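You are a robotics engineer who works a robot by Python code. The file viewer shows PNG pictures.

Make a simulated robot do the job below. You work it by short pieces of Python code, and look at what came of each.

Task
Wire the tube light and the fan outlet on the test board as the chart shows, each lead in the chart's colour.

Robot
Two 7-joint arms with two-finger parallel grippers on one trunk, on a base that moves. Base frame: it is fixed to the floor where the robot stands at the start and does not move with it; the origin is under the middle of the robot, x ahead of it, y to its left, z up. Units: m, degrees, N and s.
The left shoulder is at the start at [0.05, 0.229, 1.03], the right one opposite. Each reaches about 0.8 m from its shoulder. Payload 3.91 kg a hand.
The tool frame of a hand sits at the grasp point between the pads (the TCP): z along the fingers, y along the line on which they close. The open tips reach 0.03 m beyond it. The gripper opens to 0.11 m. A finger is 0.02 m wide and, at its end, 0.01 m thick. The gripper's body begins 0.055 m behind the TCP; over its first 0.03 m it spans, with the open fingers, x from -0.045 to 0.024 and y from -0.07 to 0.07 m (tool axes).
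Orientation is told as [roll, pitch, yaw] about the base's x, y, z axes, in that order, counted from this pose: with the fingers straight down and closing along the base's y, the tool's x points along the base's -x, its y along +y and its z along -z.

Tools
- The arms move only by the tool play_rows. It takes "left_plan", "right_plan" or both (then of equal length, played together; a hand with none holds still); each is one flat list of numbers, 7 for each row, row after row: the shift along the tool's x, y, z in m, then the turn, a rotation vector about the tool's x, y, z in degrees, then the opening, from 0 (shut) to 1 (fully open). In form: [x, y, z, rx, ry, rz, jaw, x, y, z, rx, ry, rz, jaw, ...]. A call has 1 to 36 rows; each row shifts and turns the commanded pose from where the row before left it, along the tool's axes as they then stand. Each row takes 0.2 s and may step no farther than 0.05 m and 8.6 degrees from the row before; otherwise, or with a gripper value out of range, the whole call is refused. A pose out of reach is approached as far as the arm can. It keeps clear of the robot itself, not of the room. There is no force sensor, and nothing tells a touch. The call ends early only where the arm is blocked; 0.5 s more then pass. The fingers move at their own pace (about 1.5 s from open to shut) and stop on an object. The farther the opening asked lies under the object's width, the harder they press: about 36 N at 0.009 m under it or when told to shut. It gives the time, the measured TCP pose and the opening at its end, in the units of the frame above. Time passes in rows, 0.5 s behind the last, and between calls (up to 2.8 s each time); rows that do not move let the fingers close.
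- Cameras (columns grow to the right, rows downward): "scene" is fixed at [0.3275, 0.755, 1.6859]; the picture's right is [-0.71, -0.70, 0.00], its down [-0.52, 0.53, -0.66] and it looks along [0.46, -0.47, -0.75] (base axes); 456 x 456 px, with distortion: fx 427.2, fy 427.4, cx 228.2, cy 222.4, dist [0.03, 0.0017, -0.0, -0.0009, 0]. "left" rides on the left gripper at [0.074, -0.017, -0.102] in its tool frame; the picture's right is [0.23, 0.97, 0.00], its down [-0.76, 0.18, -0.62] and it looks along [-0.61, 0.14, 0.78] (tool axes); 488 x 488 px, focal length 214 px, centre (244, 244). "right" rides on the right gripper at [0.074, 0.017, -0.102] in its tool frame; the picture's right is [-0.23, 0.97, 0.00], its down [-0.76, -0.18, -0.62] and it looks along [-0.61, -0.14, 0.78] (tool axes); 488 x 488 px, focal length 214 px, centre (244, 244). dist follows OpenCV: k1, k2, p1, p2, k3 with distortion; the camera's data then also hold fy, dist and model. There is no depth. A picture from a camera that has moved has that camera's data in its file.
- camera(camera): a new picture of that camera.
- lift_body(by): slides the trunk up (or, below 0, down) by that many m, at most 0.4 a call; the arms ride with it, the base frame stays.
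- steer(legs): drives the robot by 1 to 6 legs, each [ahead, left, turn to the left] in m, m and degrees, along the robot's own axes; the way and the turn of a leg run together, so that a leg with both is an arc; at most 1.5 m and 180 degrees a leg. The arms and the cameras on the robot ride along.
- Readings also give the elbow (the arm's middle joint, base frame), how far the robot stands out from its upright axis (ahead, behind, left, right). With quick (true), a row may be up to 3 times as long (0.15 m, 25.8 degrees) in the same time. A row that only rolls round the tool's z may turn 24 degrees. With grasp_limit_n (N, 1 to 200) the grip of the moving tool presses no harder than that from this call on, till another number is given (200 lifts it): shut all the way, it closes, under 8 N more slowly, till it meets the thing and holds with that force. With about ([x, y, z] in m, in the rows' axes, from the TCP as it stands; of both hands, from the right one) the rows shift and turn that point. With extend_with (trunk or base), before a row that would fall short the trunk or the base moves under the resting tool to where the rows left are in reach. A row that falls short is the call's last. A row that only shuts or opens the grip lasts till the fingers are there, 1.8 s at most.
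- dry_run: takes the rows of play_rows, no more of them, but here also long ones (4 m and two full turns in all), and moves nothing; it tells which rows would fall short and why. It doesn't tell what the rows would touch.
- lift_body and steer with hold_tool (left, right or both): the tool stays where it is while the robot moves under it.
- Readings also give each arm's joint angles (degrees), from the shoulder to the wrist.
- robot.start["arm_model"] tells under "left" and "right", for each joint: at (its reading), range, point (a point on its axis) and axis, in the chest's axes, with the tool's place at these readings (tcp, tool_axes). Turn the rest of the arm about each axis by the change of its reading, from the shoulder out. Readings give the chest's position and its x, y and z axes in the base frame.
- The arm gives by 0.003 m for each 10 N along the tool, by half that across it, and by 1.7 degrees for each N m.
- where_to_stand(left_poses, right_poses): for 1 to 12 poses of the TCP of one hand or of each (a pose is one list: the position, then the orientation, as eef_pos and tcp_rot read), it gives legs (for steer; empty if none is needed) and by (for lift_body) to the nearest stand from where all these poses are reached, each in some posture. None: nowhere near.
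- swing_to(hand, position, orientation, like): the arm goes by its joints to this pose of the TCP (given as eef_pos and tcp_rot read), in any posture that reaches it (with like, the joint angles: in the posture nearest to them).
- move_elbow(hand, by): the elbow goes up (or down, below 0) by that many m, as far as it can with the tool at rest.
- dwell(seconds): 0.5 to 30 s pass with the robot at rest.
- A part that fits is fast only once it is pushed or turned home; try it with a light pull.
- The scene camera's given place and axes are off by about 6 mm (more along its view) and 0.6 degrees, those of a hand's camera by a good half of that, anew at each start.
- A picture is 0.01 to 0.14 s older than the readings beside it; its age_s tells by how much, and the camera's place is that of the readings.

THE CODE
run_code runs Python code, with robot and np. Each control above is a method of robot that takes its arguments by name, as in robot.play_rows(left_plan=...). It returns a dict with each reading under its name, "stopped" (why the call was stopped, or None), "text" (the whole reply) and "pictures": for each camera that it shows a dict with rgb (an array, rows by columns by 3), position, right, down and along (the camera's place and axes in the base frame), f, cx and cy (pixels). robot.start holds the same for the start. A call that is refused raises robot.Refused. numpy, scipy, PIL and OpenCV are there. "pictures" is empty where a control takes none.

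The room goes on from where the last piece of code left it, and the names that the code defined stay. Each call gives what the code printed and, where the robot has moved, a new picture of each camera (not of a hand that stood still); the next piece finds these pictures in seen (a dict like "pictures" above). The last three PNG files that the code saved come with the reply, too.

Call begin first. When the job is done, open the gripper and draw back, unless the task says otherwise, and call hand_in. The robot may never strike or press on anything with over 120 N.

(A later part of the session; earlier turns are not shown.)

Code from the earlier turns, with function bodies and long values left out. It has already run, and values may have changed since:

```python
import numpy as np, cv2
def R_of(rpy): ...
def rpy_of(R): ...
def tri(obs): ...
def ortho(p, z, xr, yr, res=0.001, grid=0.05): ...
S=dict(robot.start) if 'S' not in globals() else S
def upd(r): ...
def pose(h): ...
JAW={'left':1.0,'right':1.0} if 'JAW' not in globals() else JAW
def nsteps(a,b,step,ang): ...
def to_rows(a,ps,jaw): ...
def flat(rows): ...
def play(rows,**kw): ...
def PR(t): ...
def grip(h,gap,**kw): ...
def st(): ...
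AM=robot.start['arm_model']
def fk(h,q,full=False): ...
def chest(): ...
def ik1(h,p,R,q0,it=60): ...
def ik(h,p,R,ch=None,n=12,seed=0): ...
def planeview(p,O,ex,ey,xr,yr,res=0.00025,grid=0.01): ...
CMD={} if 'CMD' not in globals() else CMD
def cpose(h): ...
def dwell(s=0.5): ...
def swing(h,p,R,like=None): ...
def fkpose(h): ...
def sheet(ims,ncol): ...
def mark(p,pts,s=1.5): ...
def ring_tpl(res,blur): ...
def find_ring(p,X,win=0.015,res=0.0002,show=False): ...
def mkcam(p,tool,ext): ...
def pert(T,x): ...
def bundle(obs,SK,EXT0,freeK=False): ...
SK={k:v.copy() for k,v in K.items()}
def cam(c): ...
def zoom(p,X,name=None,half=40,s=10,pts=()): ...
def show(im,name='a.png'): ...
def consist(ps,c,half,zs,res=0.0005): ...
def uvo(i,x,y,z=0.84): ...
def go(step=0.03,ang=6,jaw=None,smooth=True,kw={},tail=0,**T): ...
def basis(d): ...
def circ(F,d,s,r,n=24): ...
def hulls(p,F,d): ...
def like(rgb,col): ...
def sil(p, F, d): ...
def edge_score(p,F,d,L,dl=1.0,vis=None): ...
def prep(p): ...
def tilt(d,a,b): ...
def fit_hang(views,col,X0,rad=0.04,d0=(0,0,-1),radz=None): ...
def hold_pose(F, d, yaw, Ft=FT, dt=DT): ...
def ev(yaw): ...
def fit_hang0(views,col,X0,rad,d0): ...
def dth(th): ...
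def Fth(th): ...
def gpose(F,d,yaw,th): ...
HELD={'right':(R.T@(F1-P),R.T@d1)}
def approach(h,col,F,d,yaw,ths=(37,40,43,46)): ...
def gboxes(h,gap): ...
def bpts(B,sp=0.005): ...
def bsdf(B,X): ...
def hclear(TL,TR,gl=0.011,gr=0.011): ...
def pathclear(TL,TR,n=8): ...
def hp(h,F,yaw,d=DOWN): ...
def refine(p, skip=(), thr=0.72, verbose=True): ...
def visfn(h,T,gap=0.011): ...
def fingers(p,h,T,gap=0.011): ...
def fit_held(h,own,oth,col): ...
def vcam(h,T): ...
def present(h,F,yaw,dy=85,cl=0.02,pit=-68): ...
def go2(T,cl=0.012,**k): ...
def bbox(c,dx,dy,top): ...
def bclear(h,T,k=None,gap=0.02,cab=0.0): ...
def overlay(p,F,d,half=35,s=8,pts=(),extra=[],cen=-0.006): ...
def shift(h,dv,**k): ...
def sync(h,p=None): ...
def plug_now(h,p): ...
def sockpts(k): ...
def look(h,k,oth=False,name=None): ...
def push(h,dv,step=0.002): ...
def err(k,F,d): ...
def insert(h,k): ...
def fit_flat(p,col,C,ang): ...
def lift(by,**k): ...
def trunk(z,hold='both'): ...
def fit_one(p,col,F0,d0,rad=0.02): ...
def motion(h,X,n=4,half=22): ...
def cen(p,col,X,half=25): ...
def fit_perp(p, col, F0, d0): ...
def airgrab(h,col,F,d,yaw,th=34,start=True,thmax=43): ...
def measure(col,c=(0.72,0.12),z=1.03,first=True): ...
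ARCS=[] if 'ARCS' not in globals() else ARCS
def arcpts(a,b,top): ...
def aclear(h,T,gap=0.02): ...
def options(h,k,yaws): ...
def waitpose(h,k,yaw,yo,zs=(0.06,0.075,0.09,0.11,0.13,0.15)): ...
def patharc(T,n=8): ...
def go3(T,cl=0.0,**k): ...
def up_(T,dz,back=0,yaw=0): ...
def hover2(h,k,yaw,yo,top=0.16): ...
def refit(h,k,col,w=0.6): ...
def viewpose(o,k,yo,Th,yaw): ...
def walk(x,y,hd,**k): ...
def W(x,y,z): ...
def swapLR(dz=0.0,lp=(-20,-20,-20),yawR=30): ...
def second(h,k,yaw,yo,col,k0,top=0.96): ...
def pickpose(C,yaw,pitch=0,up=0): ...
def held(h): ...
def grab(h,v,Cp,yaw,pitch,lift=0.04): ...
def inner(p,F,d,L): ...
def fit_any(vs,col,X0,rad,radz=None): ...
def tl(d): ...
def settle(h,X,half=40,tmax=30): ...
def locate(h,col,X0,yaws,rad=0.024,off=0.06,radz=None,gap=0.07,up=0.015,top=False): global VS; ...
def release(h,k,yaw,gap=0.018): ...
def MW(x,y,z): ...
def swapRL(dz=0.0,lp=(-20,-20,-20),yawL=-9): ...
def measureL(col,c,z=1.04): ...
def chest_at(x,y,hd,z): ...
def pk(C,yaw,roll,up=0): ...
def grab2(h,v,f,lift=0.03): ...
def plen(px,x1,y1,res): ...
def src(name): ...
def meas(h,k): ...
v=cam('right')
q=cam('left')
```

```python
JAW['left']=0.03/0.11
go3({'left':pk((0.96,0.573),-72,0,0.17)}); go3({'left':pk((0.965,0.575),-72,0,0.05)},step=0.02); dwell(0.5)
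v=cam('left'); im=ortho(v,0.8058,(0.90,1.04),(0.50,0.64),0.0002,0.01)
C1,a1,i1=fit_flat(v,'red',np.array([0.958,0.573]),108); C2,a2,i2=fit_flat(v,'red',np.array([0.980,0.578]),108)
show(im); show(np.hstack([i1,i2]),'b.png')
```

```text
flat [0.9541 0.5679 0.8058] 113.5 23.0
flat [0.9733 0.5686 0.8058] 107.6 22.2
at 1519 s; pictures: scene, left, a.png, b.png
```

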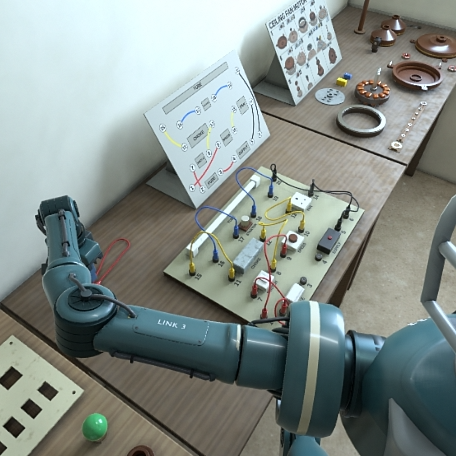

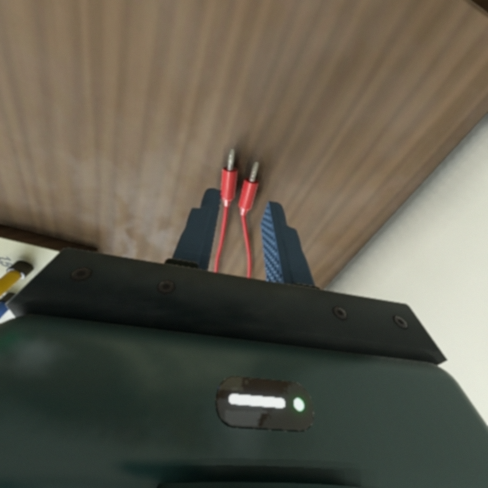

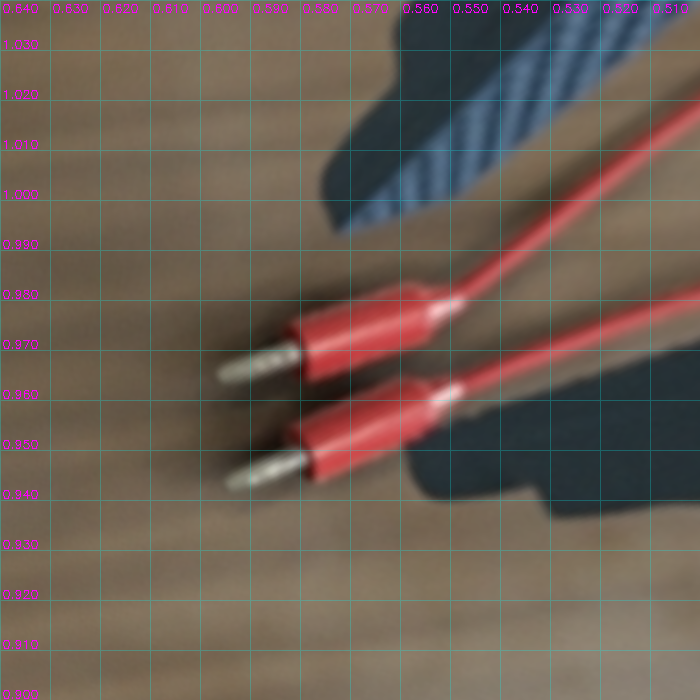

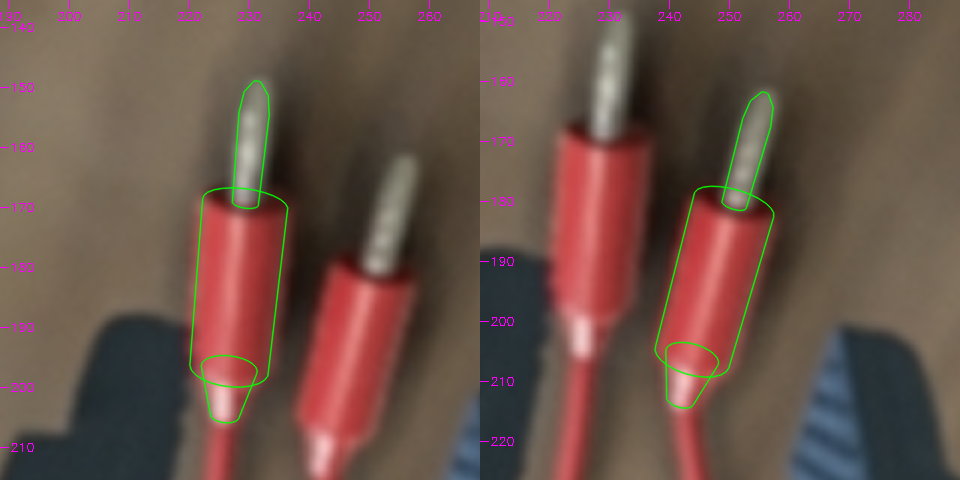

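```python
JAW['left']=0.0105/0.11
Pp=C1+0.0250*ev(a1); yw=a1-180
sync('left',v); go3({'left':pk(Pp,yw,0,0.022)},step=0.01); dwell(1.0)
v=cam('left'); print(S['left_finger_gap'])
show(np.hstack([zoom(v,(244,195),None,45,8)]))
```

```text
0.0102
at 1521 s; pictures: scene, left, a.png
```

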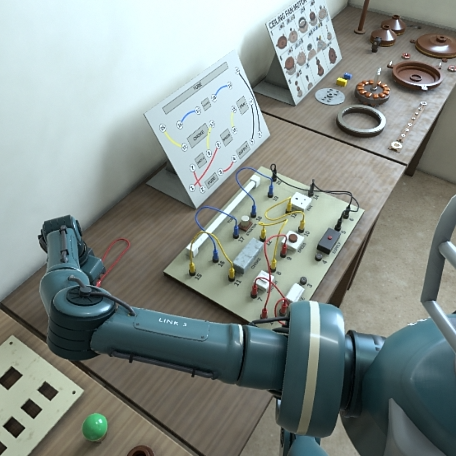

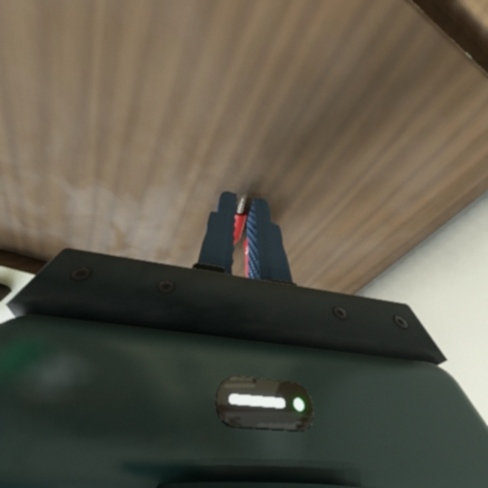

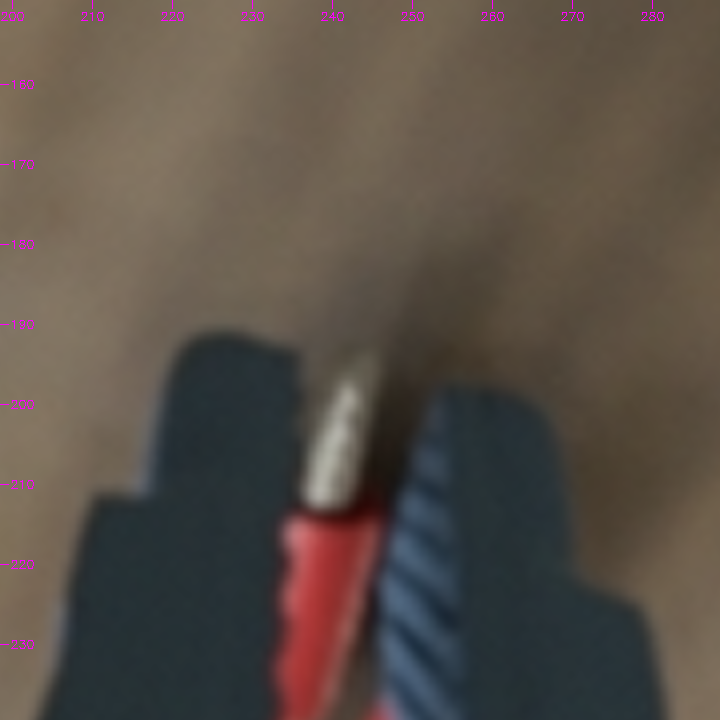

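```python
sync('left'); go3({'left':pk(Pp,yw,0,0.007)},step=0.004); dwell(0.5); print(pose('left')[0]-cpose('left')[0])
go3({'left':pk(Pp,yw,0,0.0015)},step=0.002); dwell(0.5); dzz=pose('left')[0]-cpose('left')[0]; print(dzz)
i1=zoom(cam('left'),(244,205),None,45,6)
assert dzz[2]<0.002
grip('left',0.0); print(S['left_finger_gap'])
n1=ev(a1-90)
go3({'left':pk(Pp-0.032*n1,yw,0,0.0018)},step=0.005); dwell(0.5)
i2=zoom(cam('left'),(244,205),None,45,6)
grip('left',0.02)
go3({'left':pk(Pp-0.032*n1,yw,0,0.03)},step=0.006)
JAW['left']=0.026/0.11
Cp=C1-0.032*n1
go3({'left':pickpose(Cp,yw,0,0.045)},step=0.01); dwell(0.5)
v=cam('left'); Cp,ang,im=fit_flat(v,'red',Cp,a1)
show(np.hstack([i1,i2,cv2.resize(im,(540,540))]))
```

```text
[ 0.0011 -0.0008  0.0005]
[ 0.0004 -0.0011 -0.0007]
0.0025
flat [0.9268 0.556  0.8058] 116.1 23.4
at 1531 s; pictures: scene, left, a.png
```

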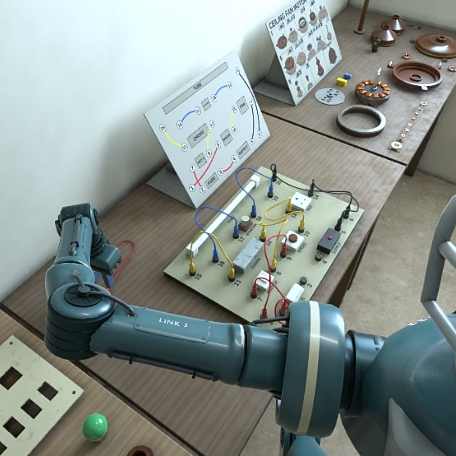

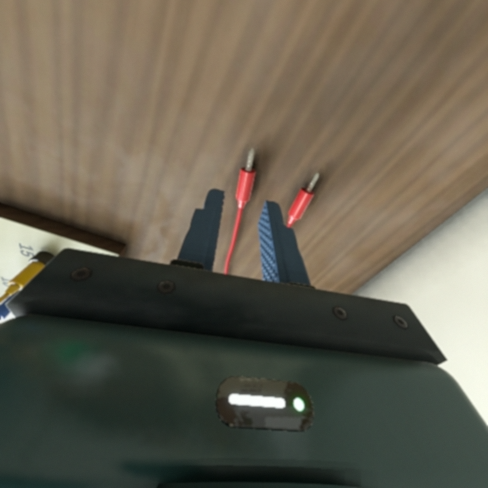

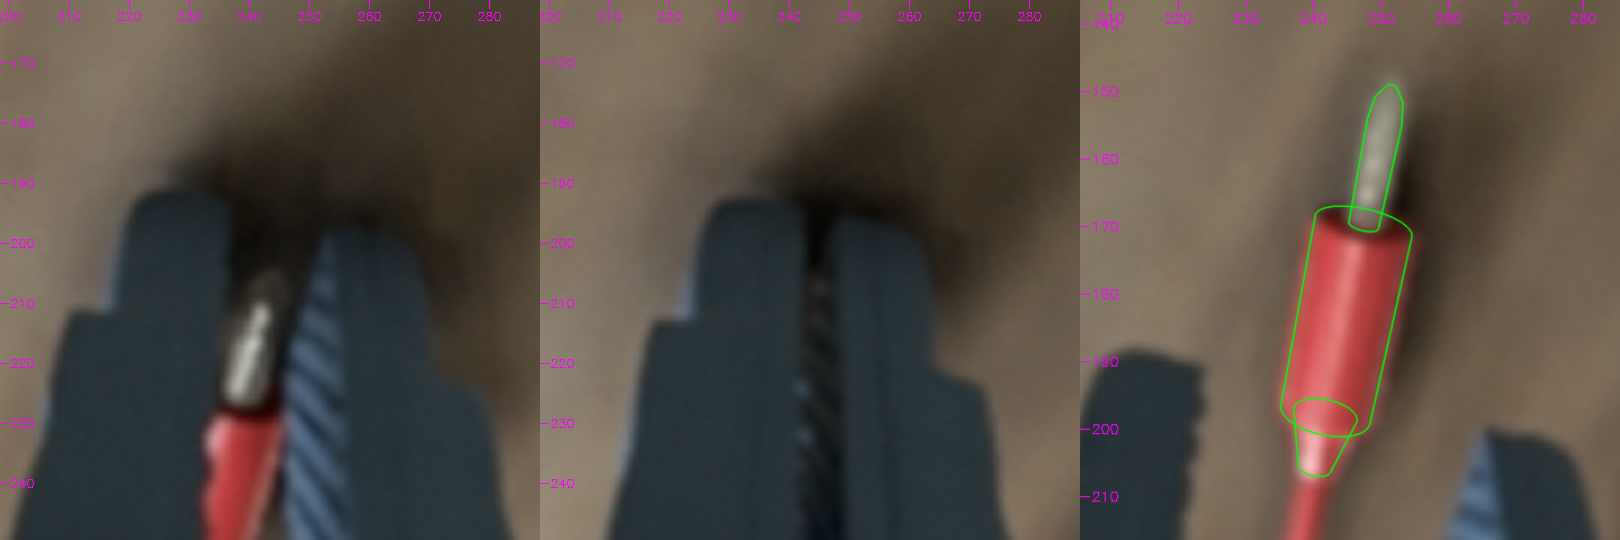

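```python
im=grab('left',v,Cp,ang-180,0); show(im)
```

```text
gap 0.0103
gap 0.0103
at 1536 s; pictures: scene, left, a.png
```

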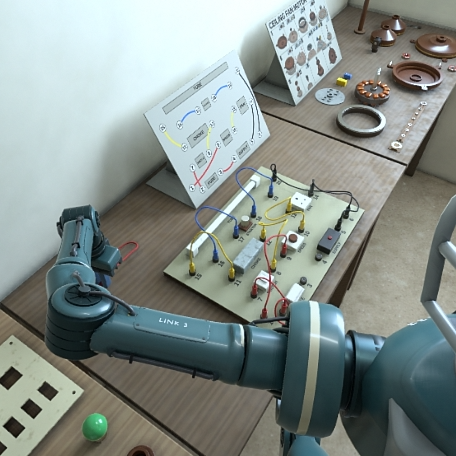

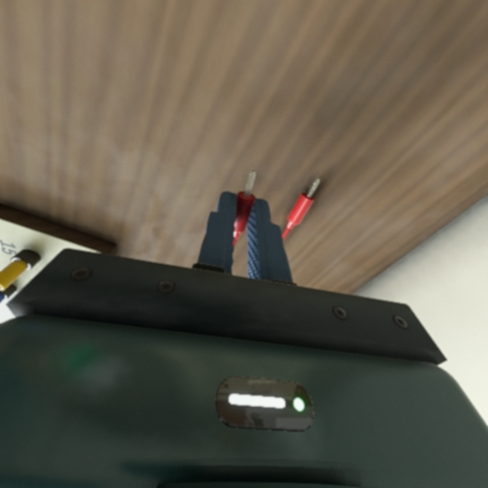

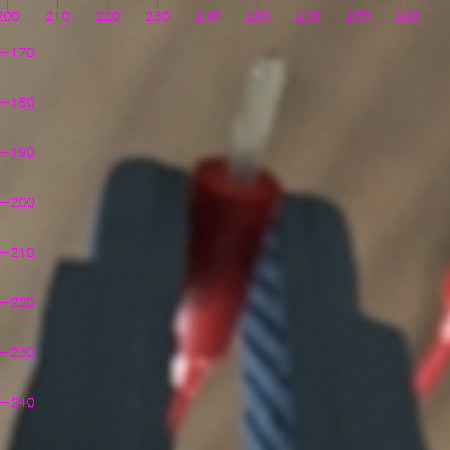

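```python
go3({'left':(np.array([0.925,0.555,1.02]),[0,-8,-66])},step=0.025); held('left')
go3({'left':(np.array([0.89,0.55,1.16]),[0,-22,-70])},step=0.025); held('left')
trunk(1.275)
go3({'left':(np.array([0.84,0.50,1.38]),[0,-22,-80])},step=0.025); held('left')
go3({'left':(np.array([0.62,0.16,1.39]),[0,-22,-115])},step=0.025); held('left')
st()
```

```text
left [0.6202 0.1604 1.3884] [0.1, -22.1, -115.0] 0.0103 [-28.5, 136.8, 58.3, 91.5, 138.6, -83.1, -17.9] elb [0.6677, 0.5131, 1.4801]
right [0.2623 0.0077 1.1582] [-0.2, -25.0, -16.3] 0.0175 [132.3, 67.1, -122.4, 138.6, 93.1, -61.6, 30.7] elb [-0.1108, -0.0089, 1.3622]
base [0.2197, 0.4151, -55.5] chest [0.2174, 0.4124, 1.2749] out [0.484, 0.295, 0.502, 0.573] t 1552.5
at 1552 s; pictures: scene, left
```

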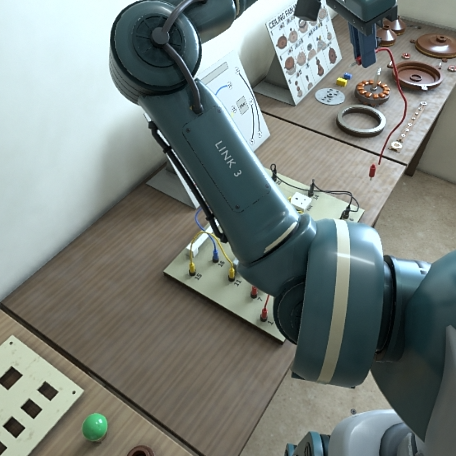

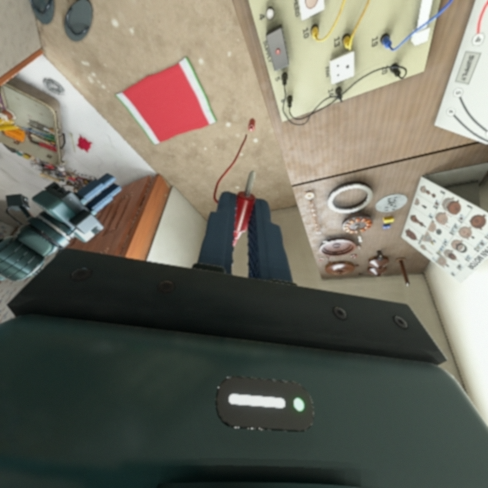

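```python
walk(0.18,0.405,-55.5); held('left')
walk(0.18,0.38,10.5); held('left')
walk(0.195,0.085,10.5); held('left')
st(); print(AM['left']['range'])
T=(W(0.71,0.23,1.39),R_of([0,-22,-55]))
for s in ik('left',*T,n=20): print(s)
```

```text
base [0.1791, 0.4037, -55.3] edge distance 0.312 
base [0.1789, 0.3793, 10.5] edge distance 0.317 
base [0.1957, 0.0872, 10.6] edge distance 0.356 
left [0.5871 0.3503 1.3896] [0.0, -22.1, -49.1] 0.0102 [-28.5, 136.8, 58.3, 91.7, 138.7, -83.0, -17.8] elb [0.2869, 0.5405, 1.4826]
right [ 0.5819 -0.0383  1.159 ] [-0.2, -25.0, 49.7] 0.0175 [132.3, 67.1, -122.4, 138.6, 93.1, -61.6, 30.7] elb [0.4415, -0.389, 1.3586]
base [0.1957, 0.0872, 10.6] chest [0.1937, 0.0858, 1.2748] out [0.484, 0.295, 0.503, 0.572] t 1563.8
[[-66.0, 170.0], [-23.0, 147.0], [-147.0, 147.0], [2.0, 144.0], [-164.0, 164.0], [-115.0, 115.0], [-172.0, 172.0]]
(16.0, array([116.,  29., -73.,  81., 113., -99.,  -4.]), array([0.421, 0.498, 1.404]))
at 1564 s; pictures: scene, right, left
```

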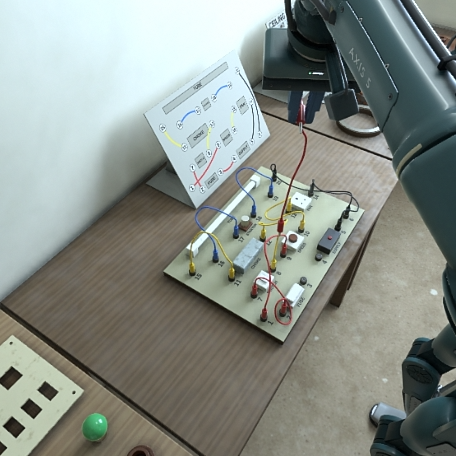

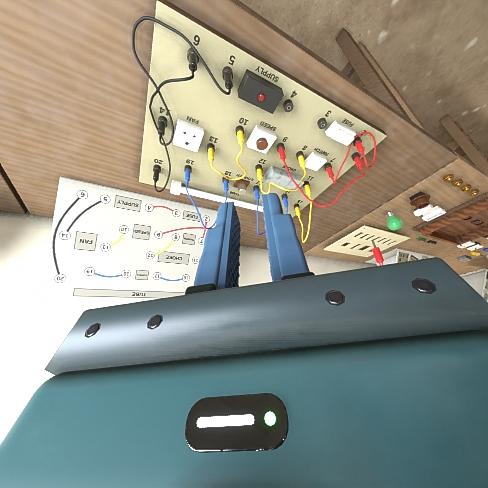

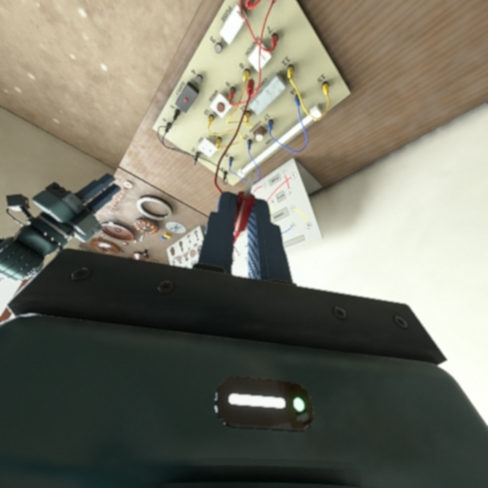

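```python
print(src('fk')); print(src('chest'))
c_,C_=chest(); qa=np.array(S['left_joint angles'])
def path(qa,qb):
    for t in np.linspace(0,1,9):
        r=fk('left',qa+t*(qb-qa),True); print('  ',(C_@r[0]+c_).round(3),rpy_of(C_@r[1]).round(0),'elb',(C_@r[2][3]+c_).round(2))
path(qa,np.array([116.,29,-73,81,113,-99,-4]))
```

```text
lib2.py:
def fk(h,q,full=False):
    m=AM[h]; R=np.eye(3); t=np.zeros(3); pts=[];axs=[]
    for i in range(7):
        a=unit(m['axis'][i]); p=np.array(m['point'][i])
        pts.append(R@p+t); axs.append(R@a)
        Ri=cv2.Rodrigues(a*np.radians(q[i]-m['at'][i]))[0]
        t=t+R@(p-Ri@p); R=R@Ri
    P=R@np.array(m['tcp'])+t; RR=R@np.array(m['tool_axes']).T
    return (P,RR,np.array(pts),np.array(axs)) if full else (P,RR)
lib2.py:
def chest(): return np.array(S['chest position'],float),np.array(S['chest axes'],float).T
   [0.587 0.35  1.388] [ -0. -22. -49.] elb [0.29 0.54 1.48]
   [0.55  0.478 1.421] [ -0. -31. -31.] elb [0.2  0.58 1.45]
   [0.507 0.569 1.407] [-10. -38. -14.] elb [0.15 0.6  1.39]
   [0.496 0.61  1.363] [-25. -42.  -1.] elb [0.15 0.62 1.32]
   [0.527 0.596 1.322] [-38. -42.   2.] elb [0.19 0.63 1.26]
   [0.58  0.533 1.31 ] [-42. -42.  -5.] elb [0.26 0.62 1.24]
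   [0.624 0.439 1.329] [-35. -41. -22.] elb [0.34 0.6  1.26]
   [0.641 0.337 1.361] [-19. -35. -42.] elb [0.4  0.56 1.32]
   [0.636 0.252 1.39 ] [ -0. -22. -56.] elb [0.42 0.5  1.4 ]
at 1564 s; pictures: none, as the robot has not moved
```

```python
qb=np.array([116.,29,-73,81,113,-99,-4])
for t in (0.5,1.0):
    qm=qa+t*(qb-qa); r=fk('left',qm); Pm=C_@r[0]+c_; Rm=C_@r[1]
    rr=upd(robot.swing_to(hand='left',position=[float(x) for x in Pm],orientation=[float(x) for x in rpy_of(Rm)],like=[float(x) for x in qm]))
    CMD.pop('left',None); st(); held('left')
dwell(3)
```

```text
left [0.5274 0.5956 1.3215] [-37.5, -42.7, 2.3] 0.0102 [4.6, 92.5, 21.5, 86.7, 135.9, -83.3, -17.4] elb [0.16, 0.6263, 1.2989]
right [ 0.5832 -0.0393  1.1594] [-0.2, -25.0, 49.7] 0.0175 [132.1, 67.1, -122.6, 138.6, 92.7, -61.4, 30.8] elb [0.4409, -0.3848, 1.3603]
base [0.1957, 0.0869, 10.6] chest [0.1946, 0.0844, 1.2766] out [0.448, 0.295, 0.622, 0.573] t 1566.8
Traceback (most recent call last):
  File "code164", line 4, in <module>
    rr=upd(robot.swing_to(hand='left',position=[float(x) for x in Pm],orientation=[float(x) for x in rpy_of(Rm)],like=[float(x) for x in qm]))
           ~~~~~~~~~~~~~~^^^^^^^^^^^^^^^^^^^^^^^^^^^^^^^^^^^^^^^^^^^^^^^^^^^^^^^^^^^^^^^^^^^^^^^^^^^^^^^^^^^^^^^^^^^^^^^^^^^^^^^^^^^^^^^^^^^^
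Refused: it found no way there; nothing moved
at 1567 s; pictures: scene, left
```

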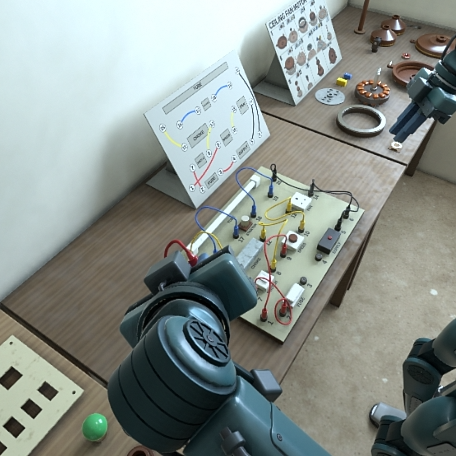

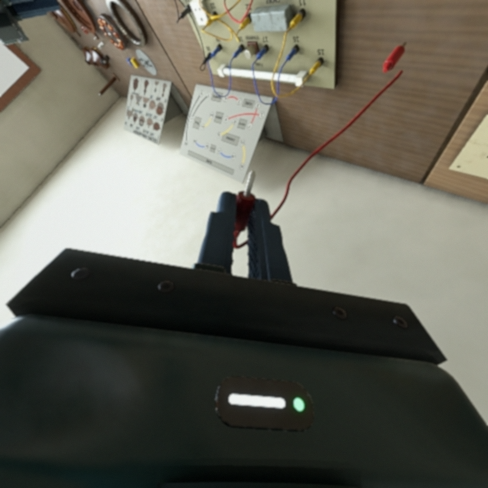

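```python
dwell(4); q=cam('left'); show(cv2.resize(q['rgb'],(976,976),interpolation=cv2.INTER_CUBIC)); st()
```

```text
left [0.5274 0.5957 1.3215] [-37.5, -42.6, 2.4] 0.0102 [4.5, 92.6, 21.5, 86.7, 135.9, -83.3, -17.4] elb [0.16, 0.6263, 1.2989]
right [ 0.5832 -0.0392  1.1594] [-0.2, -25.0, 49.7] 0.0175 [132.1, 67.1, -122.6, 138.6, 92.7, -61.4, 30.8] elb [0.4409, -0.3848, 1.3603]
base [0.1957, 0.0869, 10.6] chest [0.1945, 0.0845, 1.2766] out [0.448, 0.295, 0.622, 0.573] t 1573.7
at 1574 s; pictures: scene, a.png
```

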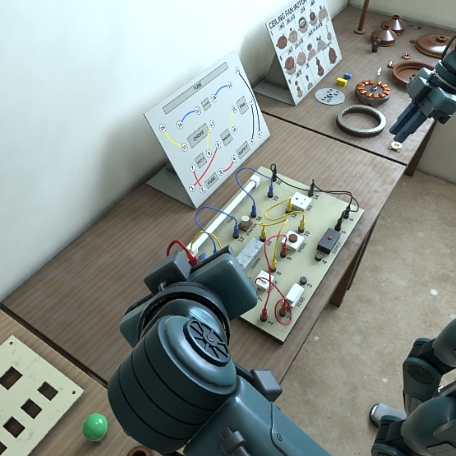

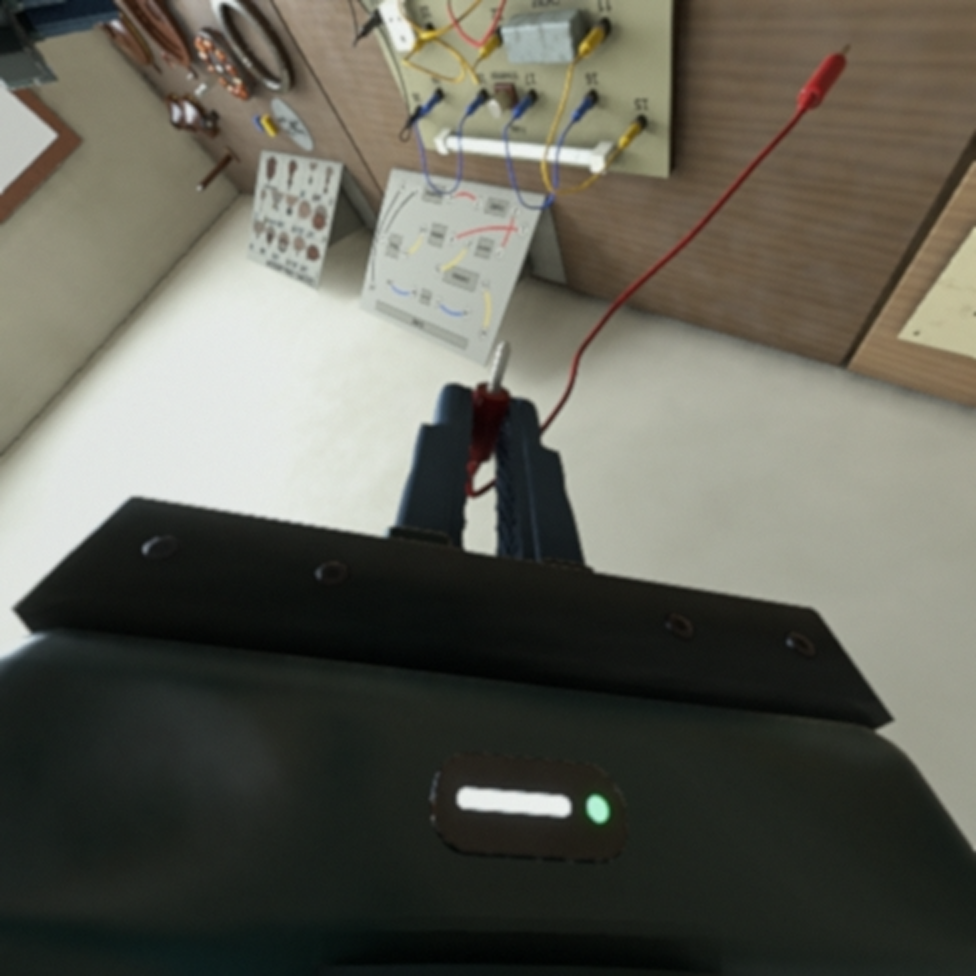

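```python
def swq(qm):
    c_,C_=chest(); r=fk('left',np.array(qm,float)); Pm=C_@r[0]+c_; Rm=C_@r[1]; print('to',Pm.round(3),rpy_of(Rm).round(0))
    assert Pm[2]>1.29
    try: upd(robot.swing_to(hand='left',position=[float(x) for x in Pm],orientation=[float(x) for x in rpy_of(Rm)],like=[float(x) for x in qm]))
    except robot.Refused as e: print('refused',e); return False
    CMD.pop('left',None); print(S['left_joint angles'],pose('left')[0]); held('left'); return True
ok=swq(qa+0.63*(qb-qa))
```

```text
to [0.582 0.528 1.312] [-42. -42.  -6.]
[-22.0, 109.9, 28.6, 84.7, 160.1, -73.4, -33.3] [0.5834 0.5277 1.3117]
at 1575 s; pictures: scene, left
```

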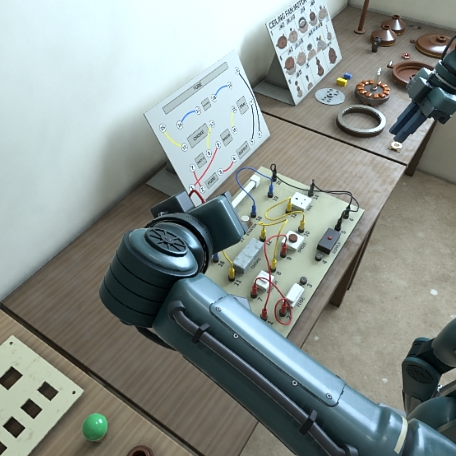

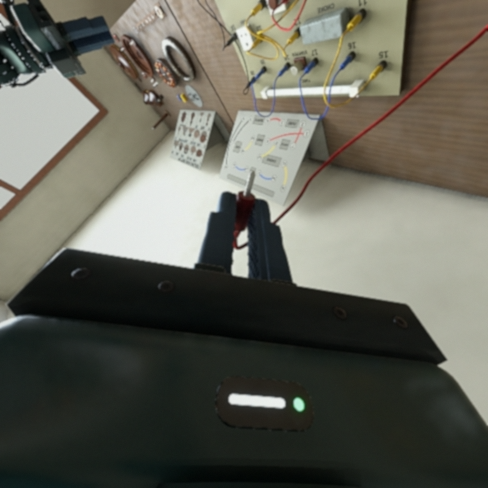

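```python
st()
r=upd(robot.move_elbow(hand='left',by=-0.15)); CMD.pop('left',None); print(r['text'][-400:]); st(); held('left')
```

```text
left [0.5834 0.5277 1.3117] [-42.1, -42.3, -5.5] 0.0102 [-22.0, 109.9, 28.6, 84.7, 160.1, -73.4, -33.3] elb [0.209, 0.6138, 1.3737]
right [ 0.5831 -0.0391  1.1595] [-0.2, -25.0, 49.7] 0.0175 [132.4, 67.1, -122.4, 138.6, 93.1, -61.7, 30.7] elb [0.4386, -0.3839, 1.3599]
base [0.1957, 0.0869, 10.6] chest [0.1941, 0.0849, 1.275] out [0.499, 0.295, 0.579, 0.573] t 1575.4
[-0.2, -25.0, 49.7]
right_finger_gap: 0.0175
right_joint angles: [132.8, 67.1, -122.1, 138.4, 93.9, -62.0, 30.4]
right_elbow: [0.4389, -0.3846, 1.3576]
trunk travel left (down, up): [-0.495, 0.008]
robot x, y, heading: [0.1957, 0.0869, 10.6]
stands out: [0.499, 0.295, 0.587, 0.573]
chest position: [0.1942, 0.0853, 1.2711]
chest axes: [[0.9835, 0.1811, 0.0], [-0.1811, 0.9835, 0.0], [0.0, 0.0, 1.0]]
left [0.5829 0.5277 1.3122] [-42.1, -42.3, -5.4] 0.0102 [-57.4, 102.3, 77.3, 84.4, 143.8, -79.7, -21.5] elb [0.2201, 0.6269, 1.3114]
right [ 0.5832 -0.0392  1.1597] [-0.2, -25.0, 49.7] 0.0175 [132.8, 67.1, -122.1, 138.4, 93.9, -62.0, 30.4] elb [0.4389, -0.3846, 1.3576]
base [0.1957, 0.0869, 10.6] chest [0.1942, 0.0853, 1.2711] out [0.499, 0.295, 0.587, 0.573] t 1580.0
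at 1580 s; pictures: scene
```

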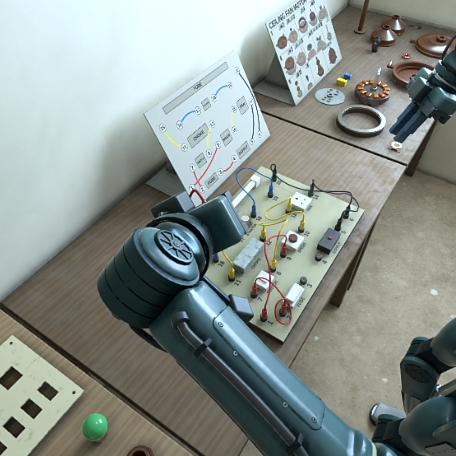

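```python
def jj(): print(pose('left')[0].round(3),S['left_joint angles'],S['left_elbow']); held('left')
go3({'left':([0.48,0.58,1.38],[0,-22,-10])},step=0.02,ang=4); jj()
go3({'left':([0.36,0.63,1.36],[0,-10,-6])},step=0.02,ang=4); jj()
go3({'left':([0.33,0.62,1.25],[0,0,-6])},step=0.02,ang=4); jj()
```

```text
[0.479 0.581 1.38 ] [-29.2, 103.3, 74.8, 93.7, 108.2, -111.0, 1.7] [0.1956, 0.6216, 1.348]
[0.358 0.63  1.36 ] [43.2, 112.9, -7.4, 97.1, 117.0, -113.7, -11.1] [0.0848, 0.5902, 1.3725]
[0.329 0.621 1.251] [50.9, 124.0, -36.9, 113.8, 116.6, -97.8, -14.8] [0.0386, 0.5571, 1.3942]
at 1588 s; pictures: scene, left
```

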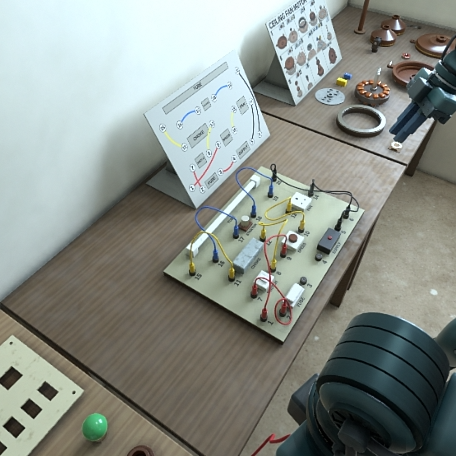

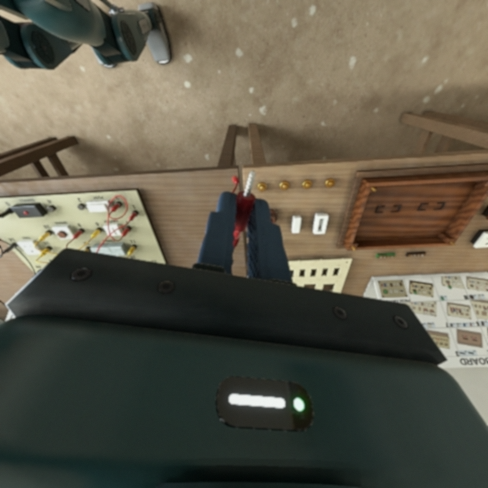

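```python
r=upd(robot.move_elbow(hand='left',by=-0.12)); CMD.pop('left',None); jj()
go3({'left':([0.43,0.55,1.22],[0,-12,-20])},step=0.02,ang=4); jj()
go3({'left':([0.52,0.47,1.23],[0,-22,-40])},step=0.02,ang=4); jj()
```

```text
[0.329 0.621 1.251] [73.8, 111.6, -45.9, 113.7, 108.0, -113.5, -8.2] [0.0597, 0.5925, 1.3187]
[0.43 0.55 1.22] [61.6, 101.1, -38.6, 120.8, 108.3, -95.3, -5.4] [0.1122, 0.6133, 1.3109]
[0.52 0.47 1.23] [64.3, 75.9, -34.4, 116.8, 102.8, -98.2, -8.8] [0.2342, 0.6298, 1.2517]
at 1596 s; pictures: scene, left
```

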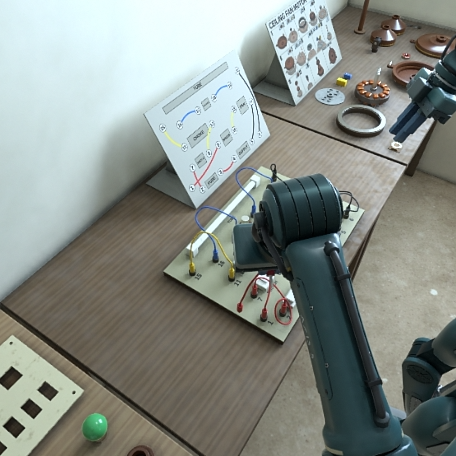

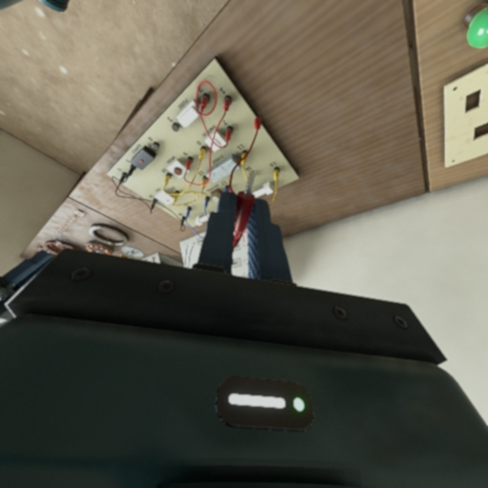

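```python
go3({'left':([0.58,0.47,1.33],[0,-25,-42])},step=0.02,ang=4); jj()
go3({'left':(W(0.72,0.24,1.39),[0,-22,-55]),'right':(MW(0.66,0.30,1.12),[0,-30,71])},step=0.015,ang=4); jj()
dwell(4)
s=cam('scene'); q=cam('left')
show(np.hstack([cv2.resize(x['rgb'],(x['rgb'].shape[1]*2,976),interpolation=cv2.INTER_CUBIC) if False else cv2.resize(x['rgb'],(900,900),interpolation=cv2.INTER_CUBIC) for x in (s,q)]))
```

```text
[0.58 0.47 1.33] [92.6, 60.3, -49.1, 95.3, 102.8, -108.4, -11.1] [0.3182, 0.6079, 1.2962]
[0.646 0.268 1.39 ] [111.4, 28.1, -66.1, 78.4, 107.5, -104.1, -4.9] [0.4329, 0.4972, 1.3855]
at 1608 s; pictures: scene, right, left, a.png
```

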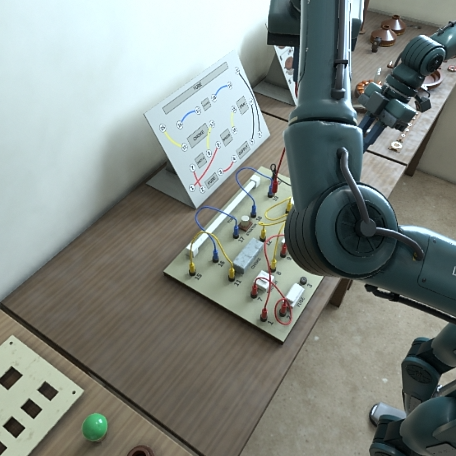

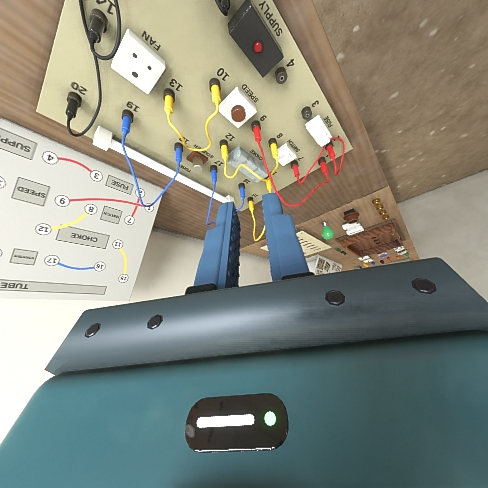

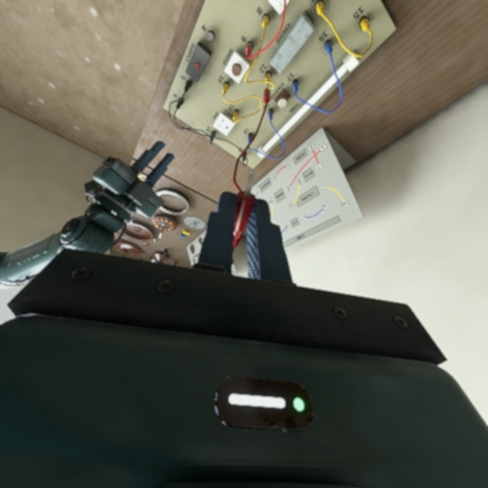

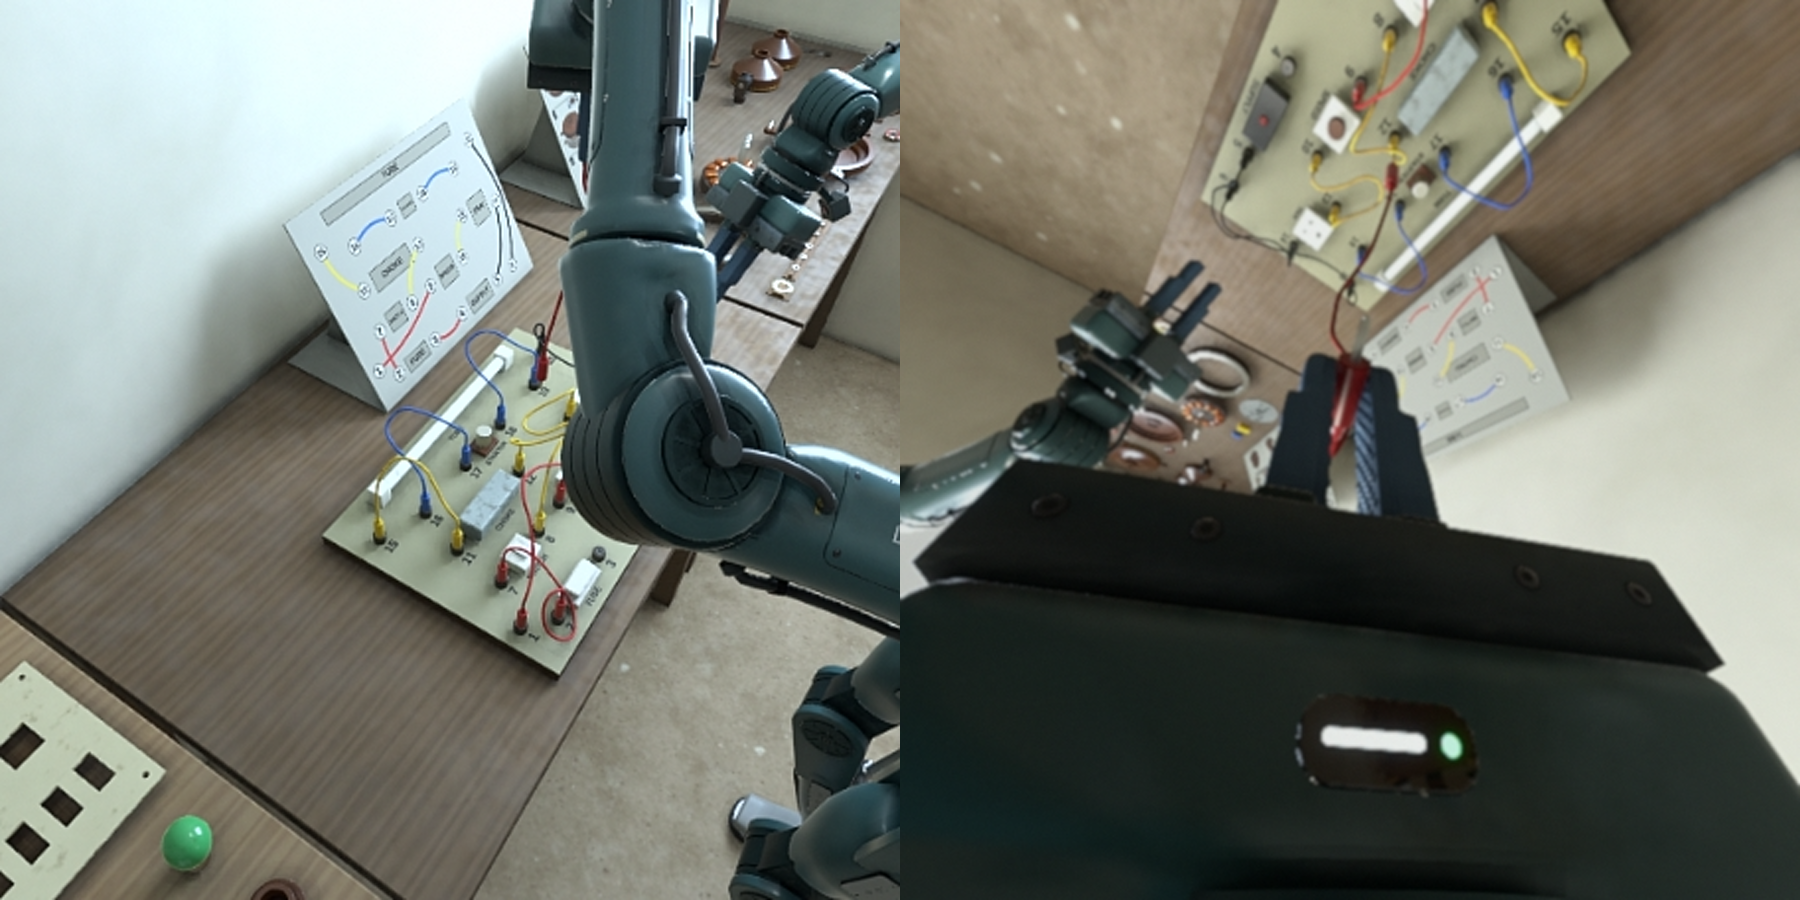

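```python
X0,res=tri([(q,(267,90)),(s,(274.5,191))]); print(X0,res)
F,d,ims=locate('right','red',X0,(95,50),0.03,0.10,gap=0.11,up=0.03)
F,d,ims2=locate('right','red',F,(100,40),0.012,0.045,gap=0.07,up=0.015)
show(np.hstack(ims+ims2))
```

```text
[0.7092 0.2228 1.055 ] [0.0017, 0.0017]
  still after 2.9 s (5)
  still after 1.8 s (6)
hang [0.7046 0.2256 1.0686] [-0.0202 -0.0322 -0.9993] (0.8, 43.6) tilt 2 toward -122
  still after 1.8 s (11)
  still after 1.8 s (11)
hang [0.7044 0.2252 1.0688] [ 0.0133 -0.018  -0.9997] (0.77, 41.9) tilt 1 toward -54
at 1624 s; pictures: scene, right, a.png
```

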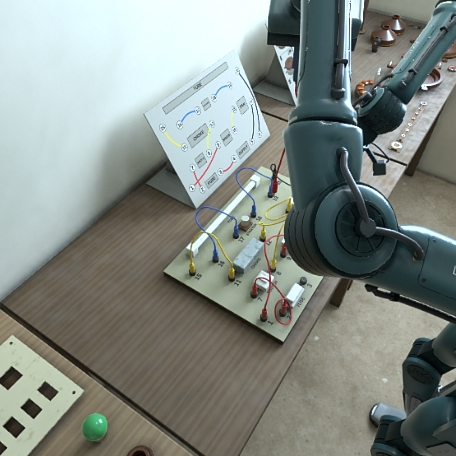

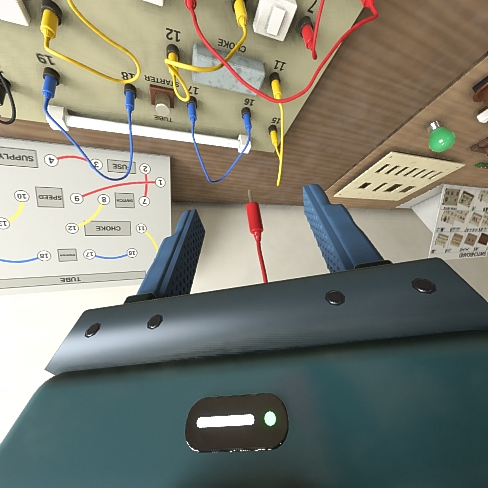

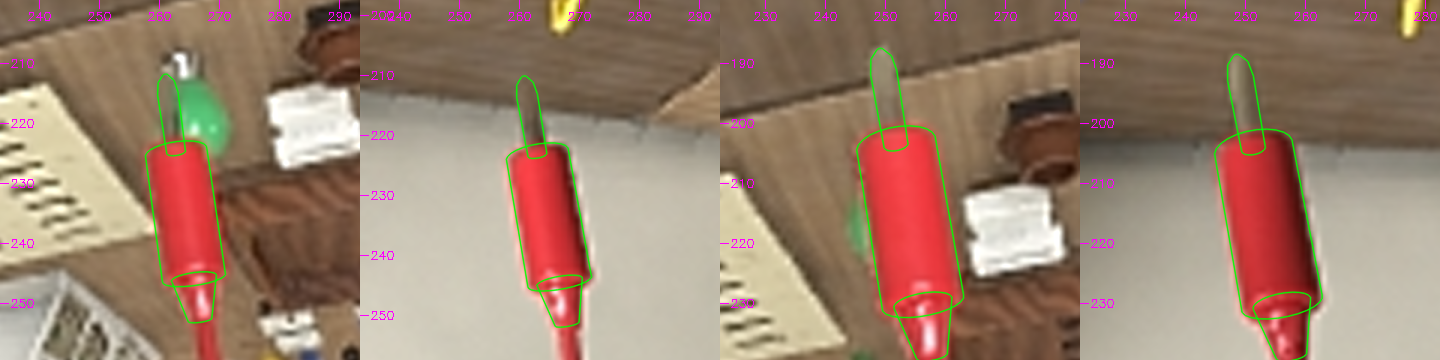

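```python
ims=airgrab('right','red',F,d,60,35); show(np.hstack(ims)); print(HELD)
```

```text
th 35 in-hand off [-2.   1.9 -2.5] moved [-0.3  1.4  1.9] elev 30 34.1
th 38 in-hand off [-2.2  2.2 -1.5] moved [-0.9  1.9  1.9] elev 28 36.6
th 41 in-hand off [-1.8  2.6 -1.2] moved [-0.5  1.3  1.4] elev 25 37.6
th 41 in-hand off [-0.8  0.3 -0.6] moved [-0.8  1.2  1.5] elev 25 37.9
gap 0.0104 [0.0103 0.0007 0.0336] 40.8
{'right': (array([0.0103, 0.0007, 0.0336]), array([0.6536, 0.    , 0.7568]))}
at 1635 s; pictures: scene, right, a.png
```

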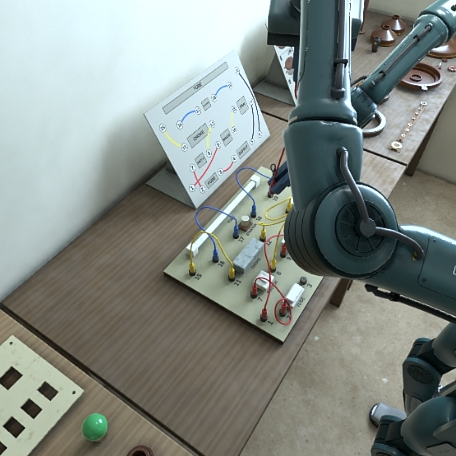

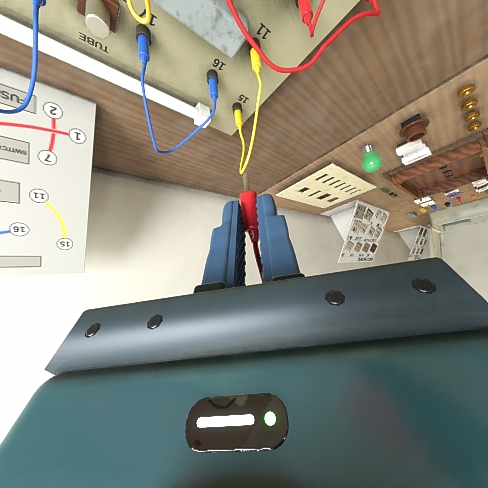

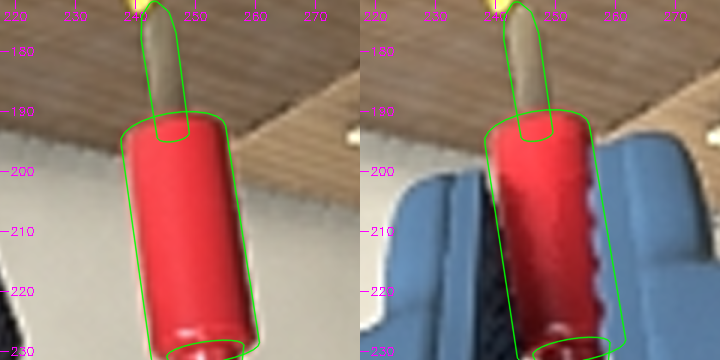

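```python
options('right',4,(-10,0,10,20,30,45,60,75))
swapLR(0.065,(-20,-20,-20),30); held('right')
st()
s=cam('scene'); q=cam('left'); v=cam('right')
show(np.hstack([cv2.resize(x['rgb'],(650,650),interpolation=cv2.INTER_CUBIC) for x in (s,q,v)]))
```

```text
right 4 yaw -10 clear 1, arcs 68 (19.0, array([ 42.,  14., -90.,  97.,   3., -96., 105.]))
right 4 yaw 0 clear 2, arcs 70 (26.0, array([ 40.,  19., -89., 101.,   0., -89.,  97.]))
right 4 yaw 10 clear 3, arcs 72 (33.0, array([ 40.,  23., -89., 105.,  -0., -82.,  90.]))
right 4 yaw 20 clear 2, arcs 67 (37.0, array([ 41.,  27., -89., 107.,   1., -73.,  82.]))
right 4 yaw 30 clear 1, arcs 55 (36.0, array([ 42.,  31., -90., 108.,   3., -64.,  74.]))
right 4 yaw 45 clear 1, arcs 34 (36.0, array([ 45.,  36., -92., 108.,  10., -50.,  60.]))
right 4 yaw 60 clear 3, arcs 25 (38.0, array([ 51.,  39., -95., 106.,  23., -36.,  42.]))
right 4 yaw 75 clear 5, arcs 30 (42.0, array([  61.,   39., -105.,  101.,   45.,  -24.,   18.]))
left [0.6345 0.3549 1.2038] [-0.1, -34.9, -54.7] 0.0597 [83.0, 57.5, -65.4, 105.5, 102.0, -75.7, -17.5] elb [0.3335, 0.5988, 1.2618]
right [0.6357 0.1664 1.3442] [-0.2, -11.9, 30.1] 0.0104 [141.8, 9.7, -113.9, 80.0, 133.9, -81.3, 39.9] elb [0.4829, -0.1302, 1.5134]
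base [0.1957, 0.0869, 10.6] chest [0.1947, 0.0848, 1.2747] out [0.53, 0.295, 0.551, 0.332] t 1646.4
at 1646 s; pictures: scene, right, left, a.png
```

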